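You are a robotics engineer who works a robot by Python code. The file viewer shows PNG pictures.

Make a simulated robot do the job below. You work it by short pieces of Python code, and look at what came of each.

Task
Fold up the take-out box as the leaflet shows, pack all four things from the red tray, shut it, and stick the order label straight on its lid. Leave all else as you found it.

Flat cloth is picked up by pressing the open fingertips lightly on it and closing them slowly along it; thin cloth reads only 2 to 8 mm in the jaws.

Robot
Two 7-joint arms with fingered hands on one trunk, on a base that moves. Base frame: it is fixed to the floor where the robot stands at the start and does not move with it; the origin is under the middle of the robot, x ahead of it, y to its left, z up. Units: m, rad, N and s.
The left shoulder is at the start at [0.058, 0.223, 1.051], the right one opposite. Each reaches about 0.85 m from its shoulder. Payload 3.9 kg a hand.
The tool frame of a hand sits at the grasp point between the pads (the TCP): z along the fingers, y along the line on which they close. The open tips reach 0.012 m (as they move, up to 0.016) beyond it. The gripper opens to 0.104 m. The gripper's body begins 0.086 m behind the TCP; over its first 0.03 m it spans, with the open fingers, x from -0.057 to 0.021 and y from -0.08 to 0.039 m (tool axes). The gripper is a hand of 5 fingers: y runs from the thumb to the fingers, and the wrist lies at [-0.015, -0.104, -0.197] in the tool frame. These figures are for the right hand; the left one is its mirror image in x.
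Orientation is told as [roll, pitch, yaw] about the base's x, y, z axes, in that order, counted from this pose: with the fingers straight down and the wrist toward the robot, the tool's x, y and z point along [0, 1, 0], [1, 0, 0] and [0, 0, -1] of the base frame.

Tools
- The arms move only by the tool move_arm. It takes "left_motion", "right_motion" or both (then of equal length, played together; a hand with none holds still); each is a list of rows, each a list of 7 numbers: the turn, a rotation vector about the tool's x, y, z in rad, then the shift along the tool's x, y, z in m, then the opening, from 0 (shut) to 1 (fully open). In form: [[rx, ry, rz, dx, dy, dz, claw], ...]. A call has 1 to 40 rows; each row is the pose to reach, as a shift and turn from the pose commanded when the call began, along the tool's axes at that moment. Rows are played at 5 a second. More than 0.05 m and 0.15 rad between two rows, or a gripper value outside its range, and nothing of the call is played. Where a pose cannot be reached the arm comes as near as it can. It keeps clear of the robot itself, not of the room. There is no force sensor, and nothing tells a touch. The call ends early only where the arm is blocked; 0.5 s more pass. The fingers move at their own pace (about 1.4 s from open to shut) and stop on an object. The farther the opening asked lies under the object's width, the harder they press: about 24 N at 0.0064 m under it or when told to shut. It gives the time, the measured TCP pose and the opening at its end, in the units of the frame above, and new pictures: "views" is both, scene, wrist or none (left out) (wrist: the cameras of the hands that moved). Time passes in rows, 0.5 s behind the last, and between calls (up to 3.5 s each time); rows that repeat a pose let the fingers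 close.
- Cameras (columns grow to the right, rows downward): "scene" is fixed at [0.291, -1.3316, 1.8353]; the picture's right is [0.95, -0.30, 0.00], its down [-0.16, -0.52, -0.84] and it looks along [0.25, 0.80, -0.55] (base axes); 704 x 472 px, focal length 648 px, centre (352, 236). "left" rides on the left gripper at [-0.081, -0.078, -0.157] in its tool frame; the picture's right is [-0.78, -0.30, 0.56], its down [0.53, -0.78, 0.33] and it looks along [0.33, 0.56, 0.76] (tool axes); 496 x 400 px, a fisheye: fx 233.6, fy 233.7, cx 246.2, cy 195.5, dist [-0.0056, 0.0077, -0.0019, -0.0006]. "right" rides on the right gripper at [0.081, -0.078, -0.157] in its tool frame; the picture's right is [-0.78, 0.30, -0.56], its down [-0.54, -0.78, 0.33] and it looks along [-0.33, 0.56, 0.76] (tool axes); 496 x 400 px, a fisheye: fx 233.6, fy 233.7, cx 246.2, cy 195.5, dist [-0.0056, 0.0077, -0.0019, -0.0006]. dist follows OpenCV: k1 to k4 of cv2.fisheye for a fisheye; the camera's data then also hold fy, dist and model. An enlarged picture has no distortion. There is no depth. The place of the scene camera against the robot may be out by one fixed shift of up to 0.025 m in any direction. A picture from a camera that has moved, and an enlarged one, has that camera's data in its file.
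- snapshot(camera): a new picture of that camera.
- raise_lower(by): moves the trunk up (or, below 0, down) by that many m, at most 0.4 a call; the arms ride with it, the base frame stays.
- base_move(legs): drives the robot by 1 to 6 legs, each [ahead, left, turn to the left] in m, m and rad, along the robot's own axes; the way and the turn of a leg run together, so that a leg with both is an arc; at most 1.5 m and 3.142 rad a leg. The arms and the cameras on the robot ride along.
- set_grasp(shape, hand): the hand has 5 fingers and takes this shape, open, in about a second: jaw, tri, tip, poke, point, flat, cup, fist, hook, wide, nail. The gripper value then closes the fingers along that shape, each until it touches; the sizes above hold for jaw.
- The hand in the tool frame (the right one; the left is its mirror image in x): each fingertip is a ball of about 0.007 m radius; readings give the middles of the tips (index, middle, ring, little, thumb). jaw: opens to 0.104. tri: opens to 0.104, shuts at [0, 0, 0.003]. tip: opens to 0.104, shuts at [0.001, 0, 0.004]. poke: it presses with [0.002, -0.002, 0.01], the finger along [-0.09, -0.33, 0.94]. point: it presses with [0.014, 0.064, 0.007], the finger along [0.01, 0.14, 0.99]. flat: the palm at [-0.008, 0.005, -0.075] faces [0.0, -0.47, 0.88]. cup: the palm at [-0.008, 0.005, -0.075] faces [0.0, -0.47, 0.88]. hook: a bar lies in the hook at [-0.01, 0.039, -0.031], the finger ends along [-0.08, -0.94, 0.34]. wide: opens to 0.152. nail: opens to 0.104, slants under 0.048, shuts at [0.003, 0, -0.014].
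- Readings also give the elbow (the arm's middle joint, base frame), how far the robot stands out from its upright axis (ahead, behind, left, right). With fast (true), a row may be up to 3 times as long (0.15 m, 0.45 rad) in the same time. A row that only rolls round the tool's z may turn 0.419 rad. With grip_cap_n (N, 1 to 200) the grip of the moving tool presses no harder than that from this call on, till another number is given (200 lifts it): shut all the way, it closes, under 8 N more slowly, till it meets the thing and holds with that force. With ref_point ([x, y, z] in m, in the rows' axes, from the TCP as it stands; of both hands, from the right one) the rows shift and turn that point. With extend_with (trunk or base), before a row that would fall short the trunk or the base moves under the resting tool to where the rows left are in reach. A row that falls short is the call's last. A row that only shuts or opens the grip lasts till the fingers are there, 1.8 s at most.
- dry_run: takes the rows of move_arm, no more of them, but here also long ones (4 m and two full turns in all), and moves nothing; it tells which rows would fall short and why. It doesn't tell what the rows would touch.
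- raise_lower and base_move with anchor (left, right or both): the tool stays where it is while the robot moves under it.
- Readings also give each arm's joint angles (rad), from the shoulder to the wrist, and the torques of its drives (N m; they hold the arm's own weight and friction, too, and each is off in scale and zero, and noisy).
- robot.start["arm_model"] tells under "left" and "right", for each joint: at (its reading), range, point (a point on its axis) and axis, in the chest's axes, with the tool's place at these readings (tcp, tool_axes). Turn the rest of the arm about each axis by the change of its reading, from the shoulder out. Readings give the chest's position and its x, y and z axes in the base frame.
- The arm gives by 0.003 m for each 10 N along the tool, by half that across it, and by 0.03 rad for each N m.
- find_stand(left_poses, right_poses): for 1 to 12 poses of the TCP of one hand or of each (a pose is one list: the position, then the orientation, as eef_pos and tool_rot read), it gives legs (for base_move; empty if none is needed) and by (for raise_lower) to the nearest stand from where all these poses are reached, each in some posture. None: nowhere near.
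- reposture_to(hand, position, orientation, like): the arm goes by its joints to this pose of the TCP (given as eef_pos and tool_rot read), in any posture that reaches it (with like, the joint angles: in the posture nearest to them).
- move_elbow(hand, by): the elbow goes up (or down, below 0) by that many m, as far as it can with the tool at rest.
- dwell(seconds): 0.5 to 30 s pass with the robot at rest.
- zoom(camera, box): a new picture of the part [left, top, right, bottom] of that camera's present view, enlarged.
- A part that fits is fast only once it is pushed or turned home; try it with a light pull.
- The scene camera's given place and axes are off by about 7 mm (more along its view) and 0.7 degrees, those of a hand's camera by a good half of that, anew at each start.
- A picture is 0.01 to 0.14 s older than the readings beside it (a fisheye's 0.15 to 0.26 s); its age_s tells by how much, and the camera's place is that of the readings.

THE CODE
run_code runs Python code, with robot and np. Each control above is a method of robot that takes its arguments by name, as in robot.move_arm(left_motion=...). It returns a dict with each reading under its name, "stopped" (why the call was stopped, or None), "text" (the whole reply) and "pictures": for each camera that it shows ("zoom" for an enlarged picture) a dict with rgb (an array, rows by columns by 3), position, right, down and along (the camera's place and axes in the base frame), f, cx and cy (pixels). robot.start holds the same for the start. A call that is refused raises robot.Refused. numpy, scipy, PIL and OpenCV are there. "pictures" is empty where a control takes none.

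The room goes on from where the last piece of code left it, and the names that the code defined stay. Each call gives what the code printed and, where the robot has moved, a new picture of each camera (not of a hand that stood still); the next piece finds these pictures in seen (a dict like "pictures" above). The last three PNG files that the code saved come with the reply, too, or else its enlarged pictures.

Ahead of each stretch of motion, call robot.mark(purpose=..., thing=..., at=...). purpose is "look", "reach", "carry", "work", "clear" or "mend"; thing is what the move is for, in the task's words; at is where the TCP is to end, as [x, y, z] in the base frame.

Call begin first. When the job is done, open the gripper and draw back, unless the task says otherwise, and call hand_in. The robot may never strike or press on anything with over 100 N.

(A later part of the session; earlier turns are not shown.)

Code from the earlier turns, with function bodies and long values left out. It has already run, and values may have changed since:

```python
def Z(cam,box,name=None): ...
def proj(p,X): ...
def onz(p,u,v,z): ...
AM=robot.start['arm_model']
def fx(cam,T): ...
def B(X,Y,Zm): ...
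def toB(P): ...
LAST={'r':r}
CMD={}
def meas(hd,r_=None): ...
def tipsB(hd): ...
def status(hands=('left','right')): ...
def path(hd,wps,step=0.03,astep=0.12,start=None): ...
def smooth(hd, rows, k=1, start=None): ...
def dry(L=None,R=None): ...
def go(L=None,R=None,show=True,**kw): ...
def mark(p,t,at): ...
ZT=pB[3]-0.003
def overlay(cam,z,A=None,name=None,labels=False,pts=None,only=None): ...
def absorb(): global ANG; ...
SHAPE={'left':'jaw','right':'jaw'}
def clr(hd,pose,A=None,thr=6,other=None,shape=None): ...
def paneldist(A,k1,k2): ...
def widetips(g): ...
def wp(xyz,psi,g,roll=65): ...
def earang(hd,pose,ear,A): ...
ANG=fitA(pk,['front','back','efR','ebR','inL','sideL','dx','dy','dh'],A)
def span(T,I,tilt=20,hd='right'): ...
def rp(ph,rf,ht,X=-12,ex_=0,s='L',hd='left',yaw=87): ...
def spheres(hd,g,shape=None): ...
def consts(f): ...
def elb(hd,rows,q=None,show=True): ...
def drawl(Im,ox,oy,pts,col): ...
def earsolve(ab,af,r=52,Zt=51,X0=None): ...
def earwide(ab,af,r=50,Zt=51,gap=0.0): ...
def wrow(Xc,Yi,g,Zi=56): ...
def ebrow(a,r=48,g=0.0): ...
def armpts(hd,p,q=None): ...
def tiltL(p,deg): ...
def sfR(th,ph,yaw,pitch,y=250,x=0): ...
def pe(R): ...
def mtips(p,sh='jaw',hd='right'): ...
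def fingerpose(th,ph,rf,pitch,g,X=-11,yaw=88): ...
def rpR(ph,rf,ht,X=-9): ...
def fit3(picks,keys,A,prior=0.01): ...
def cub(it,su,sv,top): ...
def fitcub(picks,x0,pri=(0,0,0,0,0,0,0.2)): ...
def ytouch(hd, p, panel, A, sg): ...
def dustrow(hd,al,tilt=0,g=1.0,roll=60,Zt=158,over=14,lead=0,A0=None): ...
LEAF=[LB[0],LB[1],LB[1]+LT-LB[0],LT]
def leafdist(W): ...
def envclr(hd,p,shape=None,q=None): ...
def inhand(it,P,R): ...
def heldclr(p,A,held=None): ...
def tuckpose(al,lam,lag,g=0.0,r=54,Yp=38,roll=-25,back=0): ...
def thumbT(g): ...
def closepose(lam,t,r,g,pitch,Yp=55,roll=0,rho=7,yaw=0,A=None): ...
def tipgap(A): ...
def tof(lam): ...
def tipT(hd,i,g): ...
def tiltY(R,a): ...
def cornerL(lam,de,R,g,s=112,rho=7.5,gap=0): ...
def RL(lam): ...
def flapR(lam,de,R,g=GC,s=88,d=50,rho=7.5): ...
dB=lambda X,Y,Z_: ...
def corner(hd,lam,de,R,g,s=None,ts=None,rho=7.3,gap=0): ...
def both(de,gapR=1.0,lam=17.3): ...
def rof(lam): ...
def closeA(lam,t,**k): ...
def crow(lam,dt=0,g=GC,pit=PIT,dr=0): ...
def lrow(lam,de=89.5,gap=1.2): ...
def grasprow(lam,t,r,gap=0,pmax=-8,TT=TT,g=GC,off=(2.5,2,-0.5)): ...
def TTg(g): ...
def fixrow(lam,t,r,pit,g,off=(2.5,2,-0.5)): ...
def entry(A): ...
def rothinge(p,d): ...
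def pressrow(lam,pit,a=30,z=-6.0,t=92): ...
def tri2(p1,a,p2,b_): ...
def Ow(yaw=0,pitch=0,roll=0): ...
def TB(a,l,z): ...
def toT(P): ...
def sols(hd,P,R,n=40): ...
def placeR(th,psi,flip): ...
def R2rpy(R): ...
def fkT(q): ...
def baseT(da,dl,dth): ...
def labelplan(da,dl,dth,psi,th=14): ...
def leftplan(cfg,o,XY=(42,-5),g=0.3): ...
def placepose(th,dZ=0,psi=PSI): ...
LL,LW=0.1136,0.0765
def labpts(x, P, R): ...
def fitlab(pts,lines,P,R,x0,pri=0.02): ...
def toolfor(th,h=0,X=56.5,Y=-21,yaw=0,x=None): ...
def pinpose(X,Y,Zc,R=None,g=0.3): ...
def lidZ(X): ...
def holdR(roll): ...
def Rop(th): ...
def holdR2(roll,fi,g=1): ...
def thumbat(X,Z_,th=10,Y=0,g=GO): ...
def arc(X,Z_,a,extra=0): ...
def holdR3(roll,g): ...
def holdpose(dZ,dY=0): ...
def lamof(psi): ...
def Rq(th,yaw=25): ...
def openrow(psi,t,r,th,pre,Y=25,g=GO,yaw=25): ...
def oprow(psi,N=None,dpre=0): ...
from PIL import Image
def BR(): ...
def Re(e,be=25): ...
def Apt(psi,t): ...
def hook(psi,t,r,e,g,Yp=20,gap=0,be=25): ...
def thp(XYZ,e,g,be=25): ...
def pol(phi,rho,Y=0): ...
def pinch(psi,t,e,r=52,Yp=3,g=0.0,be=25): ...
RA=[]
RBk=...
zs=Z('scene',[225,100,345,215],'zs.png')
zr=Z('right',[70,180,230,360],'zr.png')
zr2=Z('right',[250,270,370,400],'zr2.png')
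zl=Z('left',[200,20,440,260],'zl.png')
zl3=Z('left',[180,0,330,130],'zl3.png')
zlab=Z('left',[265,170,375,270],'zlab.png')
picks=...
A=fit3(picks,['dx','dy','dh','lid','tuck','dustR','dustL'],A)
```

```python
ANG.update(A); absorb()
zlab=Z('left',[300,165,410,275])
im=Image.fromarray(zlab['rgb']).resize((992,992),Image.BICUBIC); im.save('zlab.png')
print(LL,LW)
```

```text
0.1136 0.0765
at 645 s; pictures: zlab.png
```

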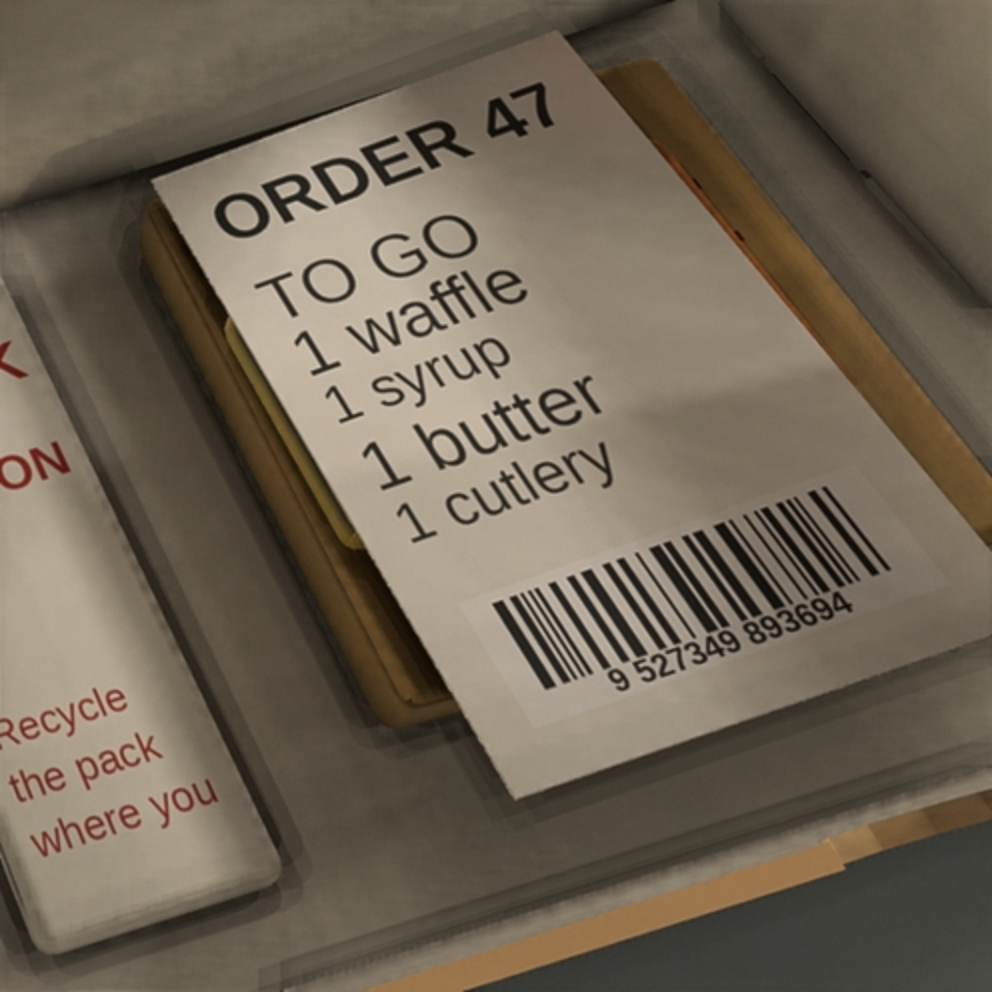

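```python
zlab2=Z('left',[360,190,440,270])
Image.fromarray(zlab2['rgb']).resize((992,992),Image.BICUBIC).save('zlab2.png')
c1=fx('left',zlab)
for z in (26,32,38):
    P=[toB(onz(c1,u/2-0.25,v/2-0.25,ZT+z/1000)) for u,v in [(151,180),(556,30),(516,798)]]
    print(z,np.round(P,1).tolist(), np.linalg.norm(P[0]-P[1]).round(1), np.linalg.norm(P[0]-P[2]).round(1))
overlay('left',zlab,ANG,'o1.png',only=['floor','front','back','sideR','inR'])
```

```text
26 [[59.5, 19.4, 26.0], [63.5, -62.5, 26.0], [-57.3, 18.4, 26.0]] 82.0 116.8
32 [[56.0, 21.9, 32.0], [59.9, -58.0, 32.0], [-57.9, 20.9, 32.0]] 80.0 113.9
38 [[52.5, 24.3, 38.0], [56.3, -53.5, 38.0], [-58.5, 23.4, 38.0]] 77.9 111.0
at 645 s; pictures: zlab2.png, o1.png
```

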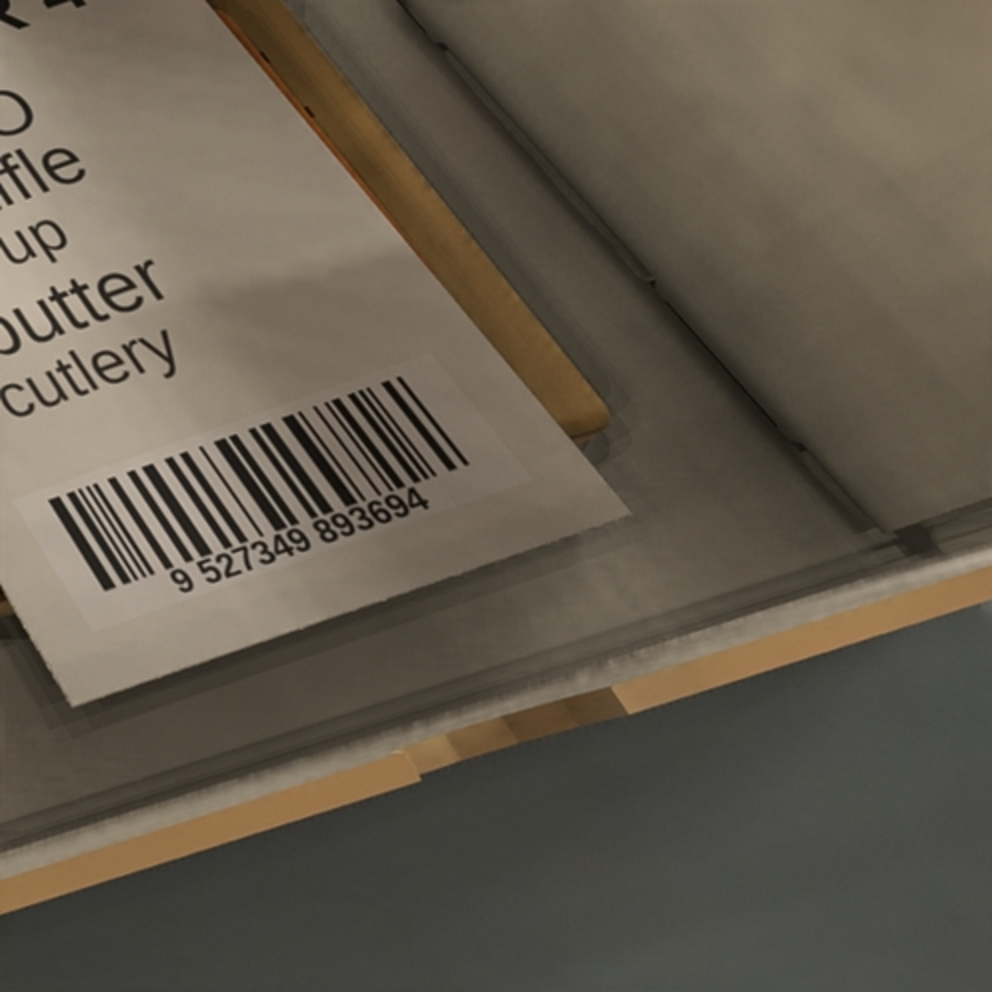

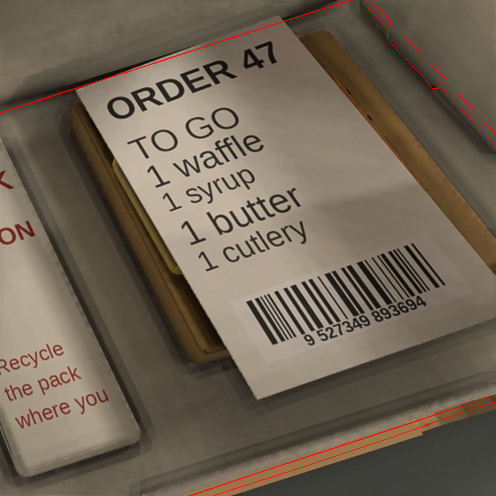

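```python
from scipy.optimize import least_squares
from scipy.spatial.transform import Rotation as Rot
c2=fx('left',zlab2)
def labc(x,L=113.6,W=76.5):
    R=Rot.from_euler('xyz',x[3:6],degrees=True).as_matrix()
    return [x[:3]+R@np.array([a*L/2,b*W/2,0]) for a,b in [(1,1),(1,-1),(-1,1),(-1,-1)]]
obs=[(c1,151,180,0),(c1,556,30,1),(c1,516,798,2),(c2,73,707,2),(c2,631,515,3)]
def f(x):
    C=labc(x); r=[]
    for c,u,v,i in obs:
        p=proj(c,B(*C[i])); r+=list((np.array(p[:2])-[u/2-0.25,v/2-0.25])/c['f']*280)
    return r
s=least_squares(f,[0,-18,32,0,0,0]); print(s.x.round(1),np.round(s.fun,2)); print(np.round(labc(s.x),1))
for z in (30,33,36):
    P=[toB(onz(c,u/2-0.25,v/2-0.25,ZT+z/1000)) for c,u,v,i in obs]
    print(z,np.round(P,1)[:,:2].tolist())
# waffle corners (top Z=22)
print([toB(onz(c,u/2,v/2,ZT+0.022)).round(1) for c,u,v in [(c1,660,58),(c2,612,418),(c1,150,205)]])
```

```text
[ -1.  -16.2  35.2  -3.3  -0.2   0.6] [-0.21 -0.12  0.3   0.23 -0.02  0.29  0.02 -0.08 -0.08 -0.29]
[[ 55.5  22.5  33.3]
 [ 56.2 -53.9  37.7]
 [-58.1  21.4  32.8]
 [-57.4 -55.   37.2]]
30 [[57.2, 21.0], [61.1, -59.5], [-57.7, 20.1], [-57.9, 20.3], [-56.9, -60.3]]
33 [[55.4, 22.3], [59.3, -57.3], [-58.0, 21.3], [-58.2, 21.5], [-57.2, -58.1]]
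36 [[53.7, 23.5], [57.5, -55.0], [-58.3, 22.6], [-58.5, 22.7], [-57.5, -55.8]]
[array([ 53.1, -78.1,  22. ]), array([-43.4, -73.6,  22. ]), array([56.6, 20.3, 22. ])]
at 645 s; pictures: none, as the robot has not moved
```

```python
zt=Z('scene',[320,200,440,290],'zt.png')
for n in ['OPEN','SHUT','MCP','FN','IT','OBS','DS','DL']:
    print(n,str(globals()[n])[:900])
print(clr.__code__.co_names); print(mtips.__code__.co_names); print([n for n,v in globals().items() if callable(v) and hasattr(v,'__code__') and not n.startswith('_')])
```

```text
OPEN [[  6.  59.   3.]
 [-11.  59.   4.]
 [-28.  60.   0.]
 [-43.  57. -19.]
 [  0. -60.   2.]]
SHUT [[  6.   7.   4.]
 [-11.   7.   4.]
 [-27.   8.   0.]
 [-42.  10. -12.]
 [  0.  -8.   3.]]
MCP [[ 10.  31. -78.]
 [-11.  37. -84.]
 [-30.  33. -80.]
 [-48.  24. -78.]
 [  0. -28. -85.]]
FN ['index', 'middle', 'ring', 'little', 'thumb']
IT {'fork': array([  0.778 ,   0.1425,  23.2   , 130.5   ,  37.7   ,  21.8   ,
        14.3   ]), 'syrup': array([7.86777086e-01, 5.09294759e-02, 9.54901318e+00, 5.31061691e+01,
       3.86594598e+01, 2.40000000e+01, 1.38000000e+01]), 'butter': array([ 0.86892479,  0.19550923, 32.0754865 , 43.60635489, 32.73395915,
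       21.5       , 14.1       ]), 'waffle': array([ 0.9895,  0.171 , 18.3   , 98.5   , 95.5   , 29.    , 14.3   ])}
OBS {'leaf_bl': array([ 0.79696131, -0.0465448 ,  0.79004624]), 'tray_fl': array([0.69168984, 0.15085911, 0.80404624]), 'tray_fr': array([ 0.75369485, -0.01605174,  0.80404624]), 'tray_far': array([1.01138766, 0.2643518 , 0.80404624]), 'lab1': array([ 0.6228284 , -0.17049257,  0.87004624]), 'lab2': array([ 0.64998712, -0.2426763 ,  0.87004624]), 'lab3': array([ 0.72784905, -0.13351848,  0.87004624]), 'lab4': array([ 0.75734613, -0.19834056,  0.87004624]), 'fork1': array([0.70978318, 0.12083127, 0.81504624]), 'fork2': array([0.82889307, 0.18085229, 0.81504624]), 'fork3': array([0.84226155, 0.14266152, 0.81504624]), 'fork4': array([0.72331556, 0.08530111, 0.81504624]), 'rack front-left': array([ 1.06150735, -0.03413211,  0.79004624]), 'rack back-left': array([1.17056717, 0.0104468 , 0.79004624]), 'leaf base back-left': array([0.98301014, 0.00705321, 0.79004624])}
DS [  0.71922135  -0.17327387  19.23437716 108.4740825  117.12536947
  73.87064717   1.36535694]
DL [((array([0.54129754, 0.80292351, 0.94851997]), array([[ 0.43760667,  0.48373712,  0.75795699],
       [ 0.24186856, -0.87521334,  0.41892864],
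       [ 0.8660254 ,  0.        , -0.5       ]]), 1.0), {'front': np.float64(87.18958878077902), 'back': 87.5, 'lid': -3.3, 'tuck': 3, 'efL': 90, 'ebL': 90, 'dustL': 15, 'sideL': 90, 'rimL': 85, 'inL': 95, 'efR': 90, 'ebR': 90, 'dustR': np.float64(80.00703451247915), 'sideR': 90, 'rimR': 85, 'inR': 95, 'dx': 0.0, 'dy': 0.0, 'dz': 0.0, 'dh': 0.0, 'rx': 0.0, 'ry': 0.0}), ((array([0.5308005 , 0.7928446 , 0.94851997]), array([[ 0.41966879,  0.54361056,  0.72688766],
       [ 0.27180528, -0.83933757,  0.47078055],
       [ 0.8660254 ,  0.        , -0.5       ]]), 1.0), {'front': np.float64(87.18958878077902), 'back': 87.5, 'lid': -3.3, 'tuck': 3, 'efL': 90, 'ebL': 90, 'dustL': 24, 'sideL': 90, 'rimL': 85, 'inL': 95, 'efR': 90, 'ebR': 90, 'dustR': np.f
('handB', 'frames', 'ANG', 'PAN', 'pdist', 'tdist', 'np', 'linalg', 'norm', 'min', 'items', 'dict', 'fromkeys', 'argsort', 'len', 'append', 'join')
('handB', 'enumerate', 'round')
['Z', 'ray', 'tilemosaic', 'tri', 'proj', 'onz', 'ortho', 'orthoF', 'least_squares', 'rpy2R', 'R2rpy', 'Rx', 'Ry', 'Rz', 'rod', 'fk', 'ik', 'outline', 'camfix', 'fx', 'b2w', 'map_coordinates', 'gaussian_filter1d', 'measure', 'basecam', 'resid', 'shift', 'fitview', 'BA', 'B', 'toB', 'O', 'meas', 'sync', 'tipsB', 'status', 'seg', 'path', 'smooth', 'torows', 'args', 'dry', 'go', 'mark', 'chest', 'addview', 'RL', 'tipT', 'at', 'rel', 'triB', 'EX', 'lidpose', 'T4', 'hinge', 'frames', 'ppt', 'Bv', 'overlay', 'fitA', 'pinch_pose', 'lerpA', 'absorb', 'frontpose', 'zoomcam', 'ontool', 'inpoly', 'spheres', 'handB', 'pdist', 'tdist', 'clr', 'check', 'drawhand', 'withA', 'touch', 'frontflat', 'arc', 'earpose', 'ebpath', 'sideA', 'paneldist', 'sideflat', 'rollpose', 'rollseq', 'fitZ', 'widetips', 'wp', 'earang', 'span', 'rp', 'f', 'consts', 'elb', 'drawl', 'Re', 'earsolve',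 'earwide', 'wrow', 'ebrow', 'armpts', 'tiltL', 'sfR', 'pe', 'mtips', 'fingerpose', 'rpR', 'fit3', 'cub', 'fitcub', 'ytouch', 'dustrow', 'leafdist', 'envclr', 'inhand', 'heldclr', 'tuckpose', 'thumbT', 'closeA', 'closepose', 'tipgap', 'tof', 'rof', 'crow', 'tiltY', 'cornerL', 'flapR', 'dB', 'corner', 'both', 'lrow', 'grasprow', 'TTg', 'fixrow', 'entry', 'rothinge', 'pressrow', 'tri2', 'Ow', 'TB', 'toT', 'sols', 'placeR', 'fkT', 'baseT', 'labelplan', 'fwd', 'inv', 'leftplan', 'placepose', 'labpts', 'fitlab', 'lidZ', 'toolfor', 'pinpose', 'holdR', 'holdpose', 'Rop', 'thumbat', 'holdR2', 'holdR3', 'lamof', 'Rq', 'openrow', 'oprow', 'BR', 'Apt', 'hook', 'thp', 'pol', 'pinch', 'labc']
at 645 s; pictures: zt.png
```

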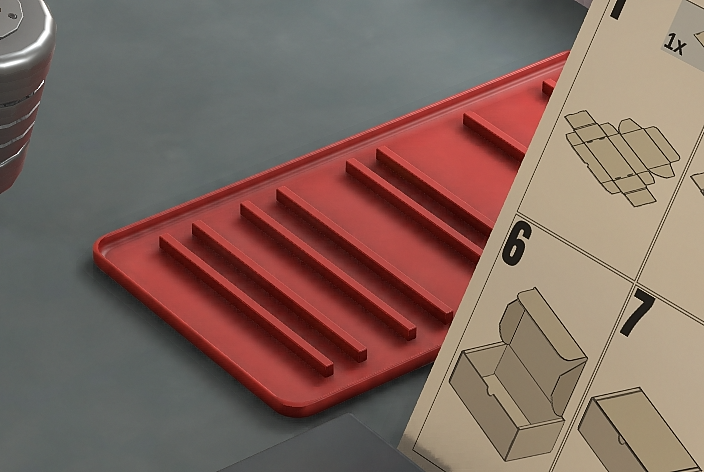

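```python
ct=fx('scene',zt)
Le=[(164,236),(196,223),(245,203),(281,187),(350,159),(381,146),(467,113),(547,80)]; Ri=[(329,365),(362,349),(412,329),(448,313)]
PLs=np.array([onz(ct,u,v,ZT+0.0142) for u,v in Le]); PRs=np.array([onz(ct,u,v,ZT+0.0142) for u,v in Ri])
print(PLs.round(4)); print(PRs.round(4))
dv=(PLs[:4]-PRs).mean(0); print('rib heading',np.degrees(np.arctan2(dv[1],dv[0])),np.linalg.norm(dv))
dn=PLs[-1]-PLs[0]; print('row heading',np.degrees(np.arctan2(dn[1],dn[0])))
un=np.array([dv[1],-dv[0],0])/np.linalg.norm(dv); print(((PLs-PLs[0])@un*1000).round(1))
zt2=Z('scene',[365,255,405,285],'zt2.png')
print(AM.keys() if isinstance(AM,dict) else type(AM)); print(LEAF)
print(LAST['r'].keys())
```

```text
[[0.7335 0.1547 0.8042]
 [0.7539 0.1617 0.8042]
 [0.7856 0.1726 0.8042]
 [0.8096 0.182  0.8042]
 [0.8557 0.1977 0.8042]
 [0.8769 0.2054 0.8042]
 [0.936  0.2239 0.8042]
 [0.9936 0.244  0.8042]]
[[0.7811 0.0153 0.8042]
 [0.802  0.0235 0.8042]
 [0.8328 0.0325 0.8042]
 [0.8559 0.0404 0.8042]]
rib heading 108.68381795574263 0.14757451637741795
row heading 18.96091554115861
[  0.   21.5  55.   80.8 129.5 152.1 214.  274.9]
dict_keys(['left', 'right'])
[array([ 0.79935166, -0.04093333,  0.79004624]), array([ 0.96651338, -0.43539667,  0.79004624]), array([ 1.09593695, -0.38909074,  1.05504624]), array([0.92877522, 0.00537259, 1.05504624])]
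dict_keys(['stopped', 'text', 'time', 'left_eef_pos', 'left_tool_rot', 'left_width', 'left_shape', 'left_fingertips', 'left_joint angles', 'left_joint torques', 'left_elbow', 'right_eef_pos', 'right_tool_rot', 'right_width', 'right_shape', 'right_fingertips', 'right_joint angles', 'right_joint torques', 'right_elbow', "right joints allow a turn about the tool's z of", 'trunk travel left (down, up)', 'robot x, y, heading', 'stands out', 'chest position', 'chest axes', 'pictures'])
at 645 s; pictures: zt2.png
```

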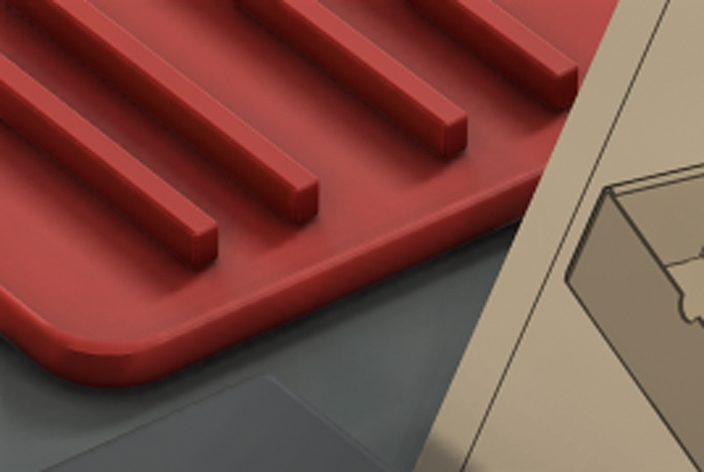

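```python
z1=Z('scene',[435,275,555,375],'z1.png')
z2=Z('scene',[325,205,425,265],'z2.png')
```

```text
at 645 s; pictures: z1.png, z2.png
```

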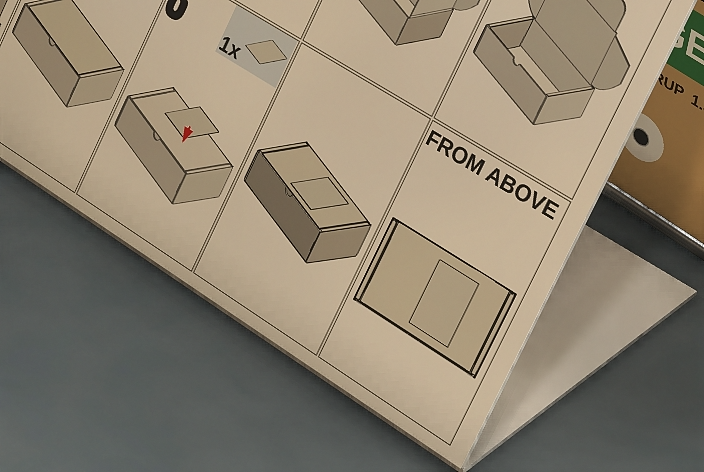

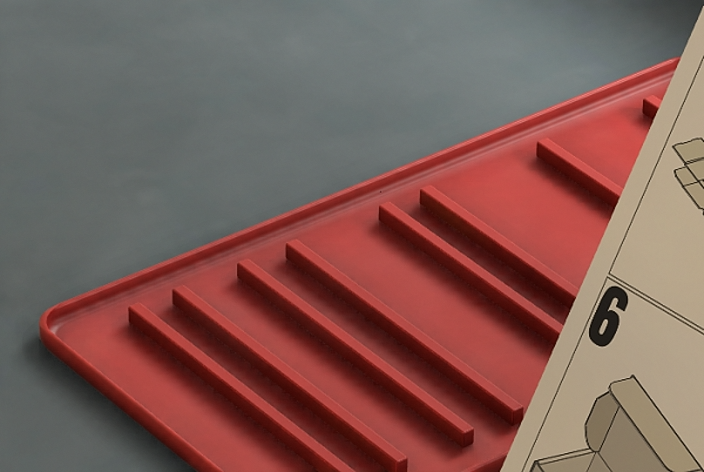

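```python
def Rg(tau=4,roll=-3.3,yaw=0.6):
    R0=np.array([[-1,0,0],[0,1,0],[0,0,-1.]])
    return BR()@Rot.from_euler('z',yaw,degrees=True).as_matrix()@Rot.from_euler('x',roll,degrees=True).as_matrix()@Rot.from_euler('y',-tau,degrees=True).as_matrix()@R0
print((BR().T@Rg()).round(3))
pl=(*meas('left')[:2],0.85)
Rm=Rot.from_matrix(np.array([CMD['right'][1],Rg()]))
from scipy.spatial.transform import Slerp
sl=Slerp([0,1],Rm)
wps=[(B(-15,0,262),sl(0.12).as_matrix(),0.8,0.03),(B(-45,-10,205),sl(0.6).as_matrix(),0.85,0.03),(B(-43,-16,125),Rg(),0.9,0.03)]
RA=smooth('right',path('right',wps,step=0.03,astep=0.13),k=1)
print(len(RA))
for p in RA: print(toB(p[0]).round(0),clr('right',p,ANG,thr=18,other=pl))
gp=(B(-43,-16.2,37),Rg(),0.9)
print('grasp',clr('right',gp,ANG,thr=18,other=pl))
d=dry(R=RA+path('right',[gp+(0.02,)],start=RA[-1]))
print(envclr('right',gp))
```

```text
[[-0.997 -0.01   0.07 ]
 [-0.014  0.998 -0.057]
 [-0.07  -0.058 -0.996]]
15
[  6.   2. 264.] {}
[-11.   0. 261.] {}
[-19.  -1. 254.] {}
[-24.  -3. 246.] {}
[-28.  -4. 238.] {}
[-32.  -6. 229.] {}
[-36.  -7. 221.] {}
[-41.  -9. 213.] {}
[-44. -10. 204.] {}
[-45. -11. 192.] {}
[-44. -12. 178.] {}
[-44. -13. 165.] {}
[-44. -14. 152.] {}
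[-43. -15. 138.] {}
[-43. -16. 125.] {}
grasp {'front': 'index 12, index_tip 16, thumb 18'}
every row is in reach
right fingertips at the last pose, as now bent (base frame): [[0.553, 0.527, 0.821], [0.565, 0.539, 0.822], [0.575, 0.55, 0.827], [0.584, 0.563, 0.842], [0.623, 0.466, 0.828]]
({'leaf': ('wrist', 460), 'forearm': 332, 'label': 296, 'elbow': [-302.0, -249.0, 306.0], 'err': 0.2, 'margin': 0.48}, array([ 1.8986109 ,  0.07387022, -1.99149263,  0.99152018, -0.65190588,
        1.01702559,  1.87078255]))
at 645 s; pictures: scene
```

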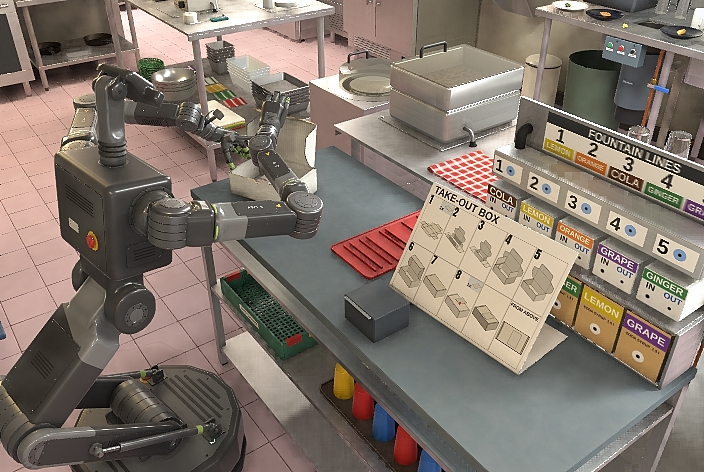

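```python
mark('mend','order label',RA[-1][0]); go(R=RA)
r=robot.set_grasp(shape='tri',hand='right'); LAST['r']=r; print(SHAPE); 
CMD['right']=(CMD['right'][0],CMD['right'][1],1.0)
m=meas('right'); print(((np.array(r['right_fingertips'])-m[0])@m[1]*1000).round(1), r['right_width'])
status()
zr=Z('right',[130,130,330,360],'zr.png')
```

```text
t 648.5 stopped None
right tcp [-42.3 -19.1 127. ] err [ 0.7 -3.1  2. ] rot err [-0.1  0.1  0.4] w 0.0922 q [ 2.16  0.03 -2.17  0.97 -0.32  1.11  1.8 ]
   index [-49.3  34.4 119.1] middle [-31.4  34.  120.2] thumb [-40.6 -72.9 126.6] tq [18.06, 2.77, 5.32, -4.96, 0.64, -0.28, 0.08]
{'left': 'jaw', 'right': 'jaw'}
[[781.1 154.3 855.5]
 [793.4 166.8 854.8]
 [854.7 135.2 905.6]
 [865.5 142.6 910.8]
 [870.7  77.4 855.9]] 0.1025
t 649.4 stopped None
left tcp [ -7.4 123.8  89.9] err [ 2.2 -1.9  8.9] rot err [-0.9 -0.2 -0.2] w 0.0896 q [ 1.86  1.07 -1.69  1.99  1.06 -1.    1.57]
   index [ 43.5 118.3  87.2] middle [ 41.9 133.8  79.9] thumb [-56.9 116.   90.5] tq [5.08, -2.52, 0.79, 1.14, 0.3, -0.64, -0.33]
right tcp [-42.2 -18.7 126.9] err [ 0.8 -2.7  1.9] rot err [-0.1  0.1  0.3] w 0.1025 q [ 2.16  0.03 -2.17  0.97 -0.32  1.11  1.8 ]
   index [-51.4  39.5 119.3] middle [-34.   40.  121.2] thumb [-41.3 -77.8 128.5] tq [18.45, 1.94, 5.28, -4.61, 0.49, -0.19, 0.07]
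at 649 s; pictures: scene, right, zr.png
```

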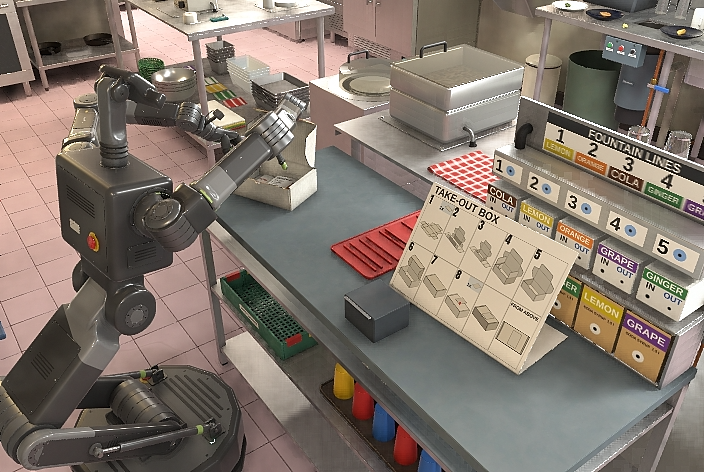

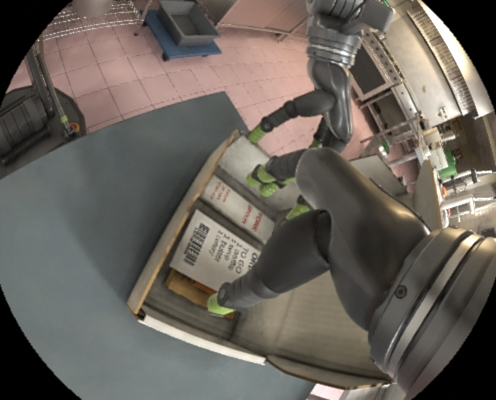

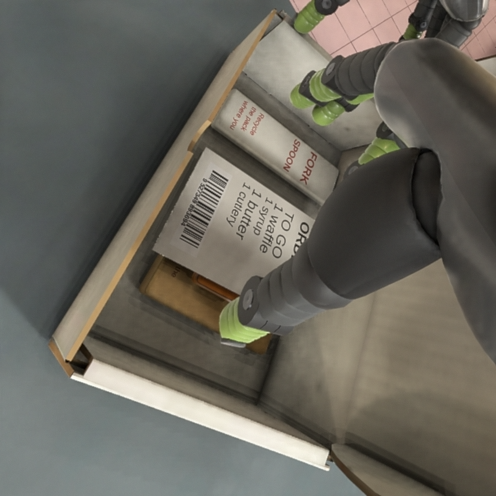

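```python
print(np.round(np.array(r['right_fingertips'])*1000,1)); print(tipsB('right').round(1))
zr=Z('right',[160,195,270,305]); Image.fromarray(zr['rgb']).resize((992,992),Image.BICUBIC).save('zr.png')
zs=Z('scene',[250,165,310,205],'zs.png')
zl=Z('left',[300,165,430,285]); Image.fromarray(zl['rgb']).resize((992,992),Image.BICUBIC).save('zl.png')
```

```text
[[  8.5  58.7   3.7]
 [ -9.   58.8   2.9]
 [-25.2  -6.6 -50. ]
 [-37.5  -9.  -56.4]
 [  0.2 -59.1   1.7]]
[[-51.4  39.5 119.3]
 [-34.   40.  121.2]
 [-20.3 -22.  178.7]
 [ -8.5 -23.8 186.1]
 [-41.3 -77.8 128.5]]
at 649 s; pictures: zr.png, zs.png, zl.png
```

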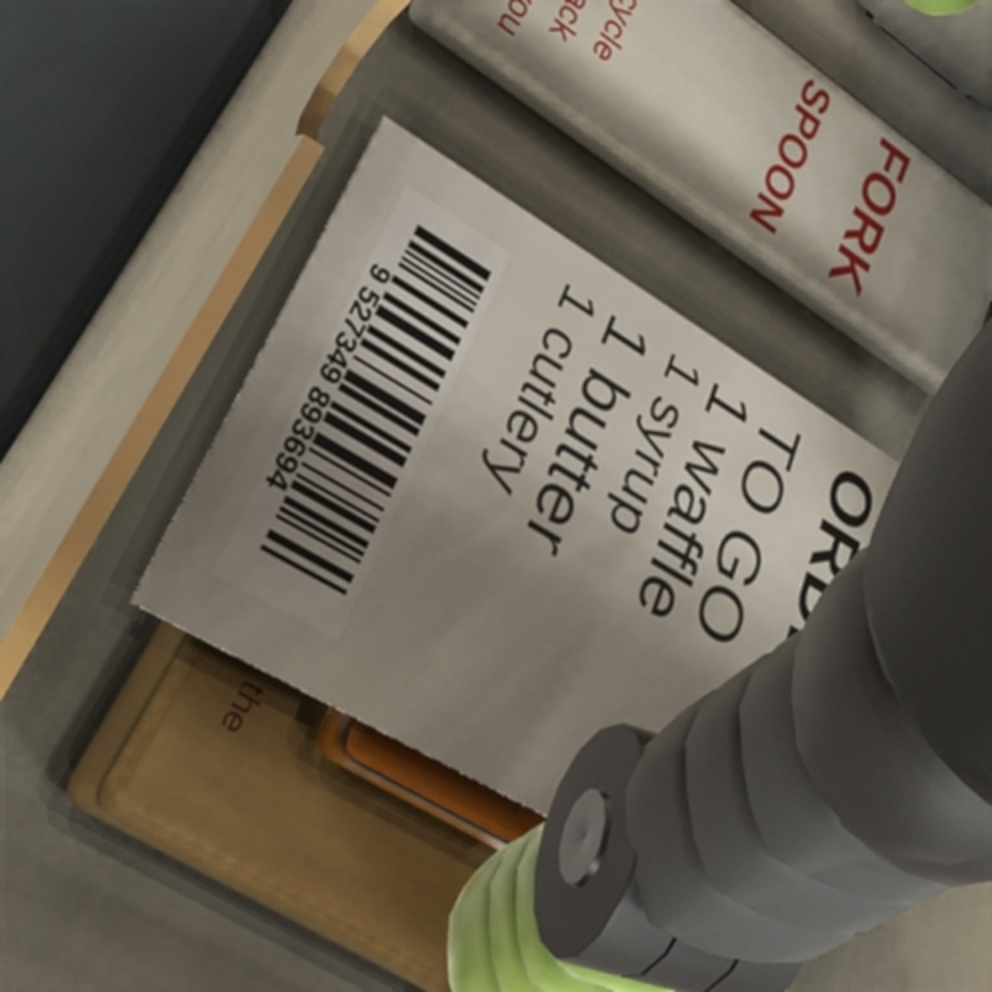

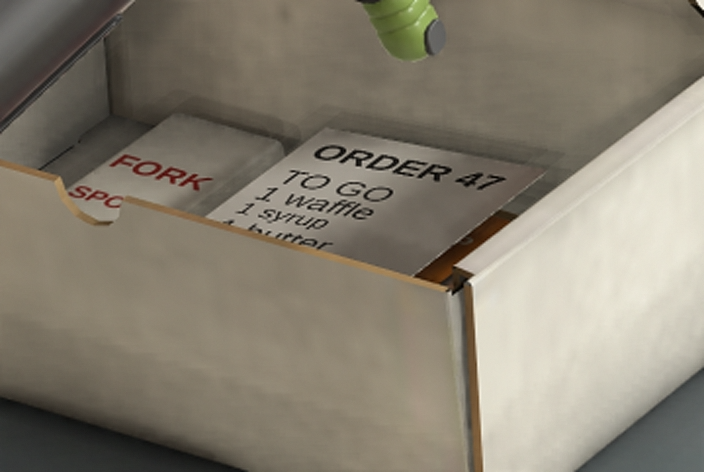

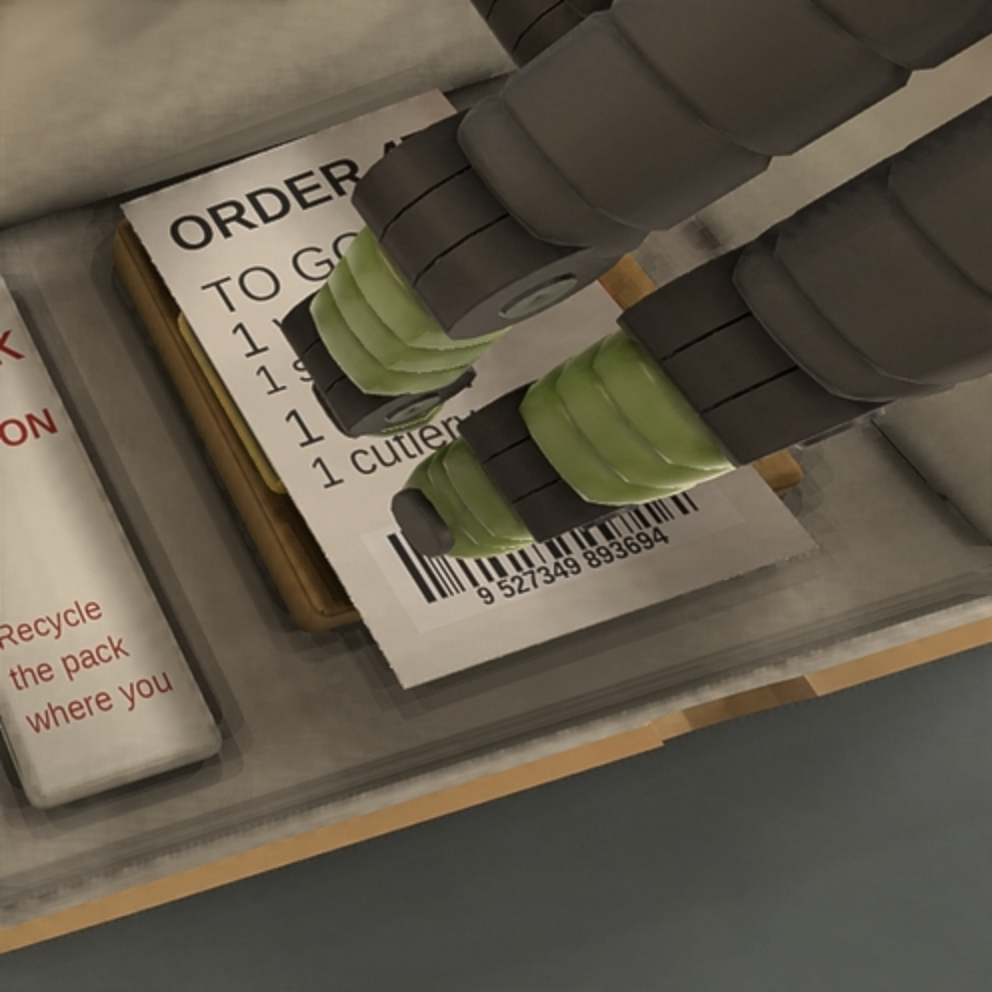

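```python
cr=fx('right',zr); cl=fx('left',zl); cs=fx('scene',zs)
h=lambda u:u/2-0.25
for nm,a,b in [('NL',(cr,(h(385),h(116))),(cl,(h(405),h(688)))),('NR',(cr,(h(131),h(603))),(cl,(h(818),h(548)))),('FL',(cs,(328,127)),(cl,(h(122),h(204)))),('FR',(cs,(550,166)),(cl,(h(438),h(89))))]:
    o=tri2(a[0],a[1],b[0],b[1]); print(nm,o if not isinstance(o,np.ndarray) else toB(o).round(1), toB(o[0]).round(1) if isinstance(o,tuple) else '')
for z in (30,34,38):
    print(z,[toB(onz(cr,h(u),h(v),ZT+z/1000)).round(1)[:2].tolist() for u,v in [(385,116),(131,603),(890,458),(545,818),(318,752)]])
print('waffle corner',toB(onz(cr,h(68),h(800),ZT+0.020)).round(1))
```

```text
NL (array([0.5505, 0.5156, 0.8232]), np.float64(0.2)) [-58.8  21.3  33.2]
NR (array([0.603 , 0.4621, 0.8289]), np.float64(0.3)) [-58.5 -53.6  38.9]
FL (array([0.6328, 0.5952, 0.8208]), np.float64(0.3)) [55.7 20.9 30.8]
FR (array([0.6854, 0.5411, 0.8272]), np.float64(0.3)) [ 55.6 -54.5  37.2]
30 [[-57.8, 22.8], [-55.8, -52.4], [48.4, 22.9], [12.2, -52.2], [-23.6, -57.9]]
34 [[-58.9, 21.0], [-56.9, -52.9], [45.6, 21.1], [9.9, -52.8], [-25.3, -58.4]]
38 [[-60.1, 19.2], [-58.1, -53.5], [42.7, 19.3], [7.7, -53.4], [-26.9, -58.9]]
waffle corner [-47.6 -74.8  20. ]
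at 649 s; pictures: none, as the robot has not moved
```

```python
SHAPE['right']='jaw'
gp=(B(-42.3,-13.7,34.8),Rg(),0.9)
RA=path('right',[(B(-42.3,-14,70),Rg(),0.9,0.02),(B(-42.3,-13.7,44),Rg(),0.9,0.013),gp+(0.005,)])
d=dry(R=RA)
if d.startswith('every'):
    mark('mend','order label',gp[0]); go(R=RA)
    print(np.round(np.array(LAST['r']['right_fingertips'])*1000,1))
    zr=Z('right',[180,150,320,330]); Image.fromarray(zr['rgb']).resize((992,992),Image.BICUBIC).save('zr.png')
    zl=Z('left',[300,165,430,285]); Image.fromarray(zl['rgb']).resize((992,992),Image.BICUBIC).save('zl.png')
```

```text
every row is in reach
right fingertips at the last pose, as now bent (base frame): [[0.54, 0.536, 0.819], [0.553, 0.549, 0.819], [0.607, 0.514, 0.878], [0.615, 0.521, 0.886], [0.63, 0.46, 0.827]]
t 651.5 stopped None
right tcp [-41.  -16.   35.8] err [ 1.3 -2.3  1. ] rot err [-0.1  0.1  0.3] w 0.0948 q [ 1.98  0.05 -2.11  1.01 -0.49  0.99  1.81]
   index [-48.4  33.5  26.8] middle [-33.   36.5  29.5] thumb [-40.  -71.1  35.5] tq [18.53, 1.37, 5.93, -3.38, 0.48, -0.23, 0.03]
[[  7.   50.    5.7]
 [ -8.6  52.6   3.8]
 [-25.   -7.2 -56.4]
 [-36.5  -7.6 -61.7]
 [  0.1 -55.    3.4]]
at 652 s; pictures: scene, right, zr.png, zl.png
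```

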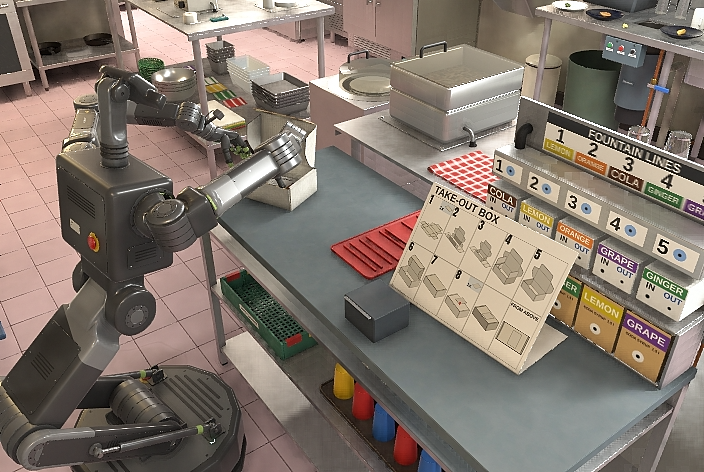

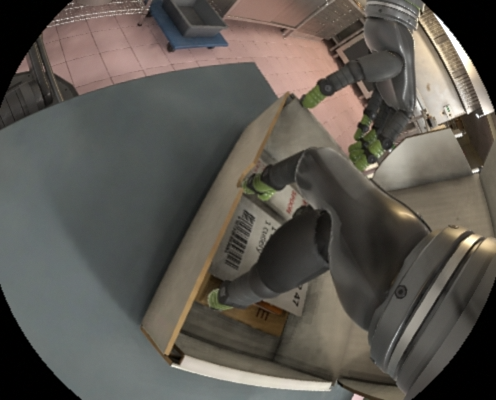

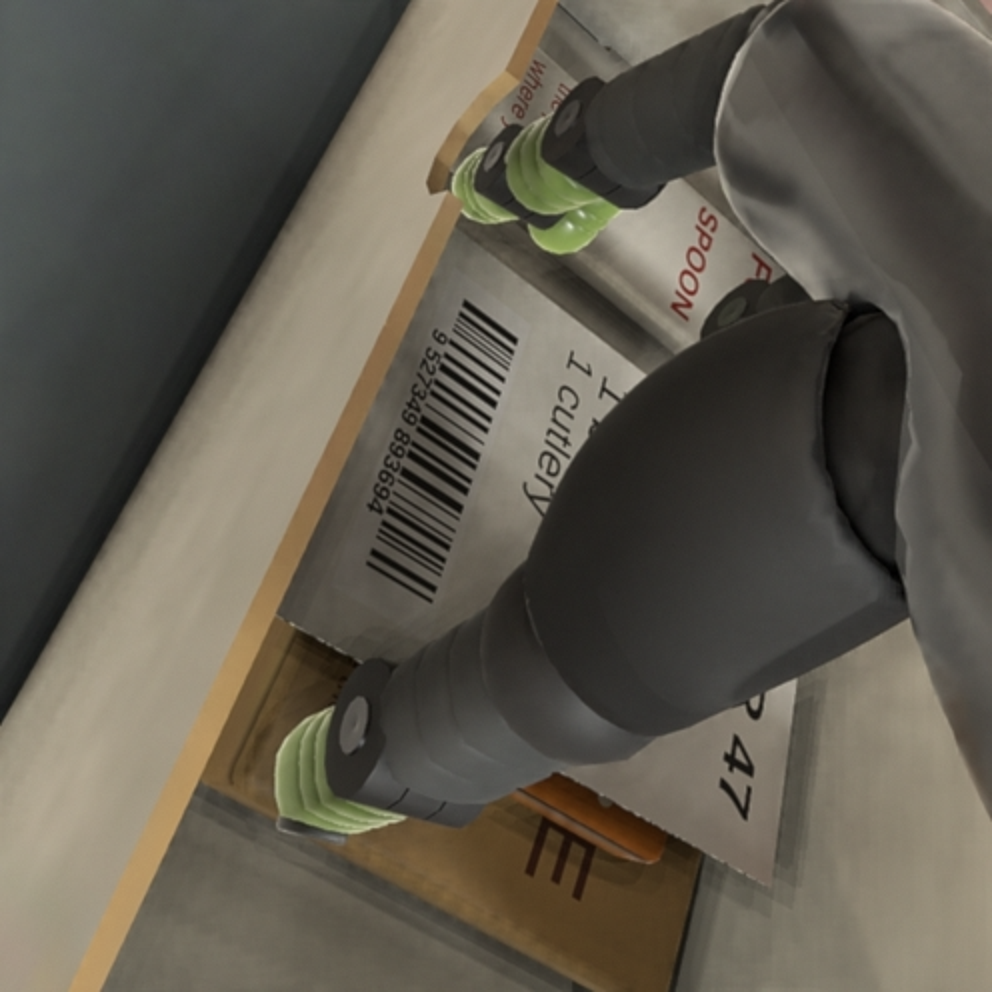

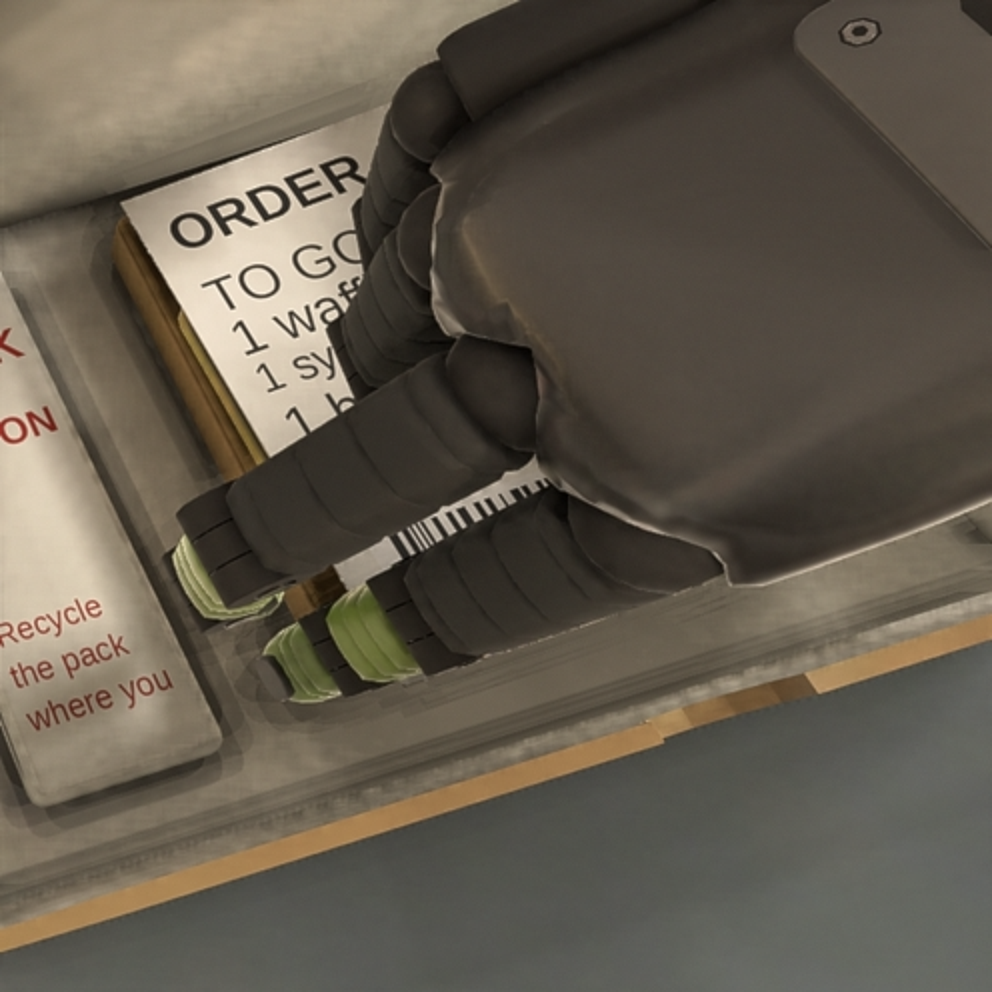

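```python
gp=(B(-42.3,-11.5,36.2),Rg(),0.9)
RA=[(gp[0],gp[1],0.86),(gp[0],gp[1],0.0),(gp[0],gp[1],0.0)]
mark('mend','order label',gp[0]); go(R=RA,grip_cap_n=4)
print(np.round(np.array(LAST['r']['right_fingertips'])*1000,1))
zr=Z('right',[180,150,320,330]); Image.fromarray(zr['rgb']).resize((992,992),Image.BICUBIC).save('zr.png')
zl=Z('left',[300,165,430,285]); Image.fromarray(zl['rgb']).resize((992,992),Image.BICUBIC).save('zl.png')
```

```text
t 653.3 stopped None
right tcp [-42.1 -12.   38. ] err [ 0.2 -0.5  1.8] rot err [-0.1  0.1  0.3] w 0.0716 q [ 1.98  0.05 -2.11  1.01 -0.49  0.98  1.82]
   index [-50.   38.9  29. ] middle [-32.9  24.5  32.4] thumb [-41.7 -51.7  36.7] tq [19.11, 2.15, 5.59, -3.38, 0.42, -0.22, 0.04]
[[  7.4  51.5   5.5]
 [ -9.6  36.6   4.1]
 [-25.   -7.2 -56.4]
 [-35.7  -7.3 -63.4]
 [  0.4 -39.5   3.5]]
at 653 s; pictures: scene, right, zr.png, zl.png
```

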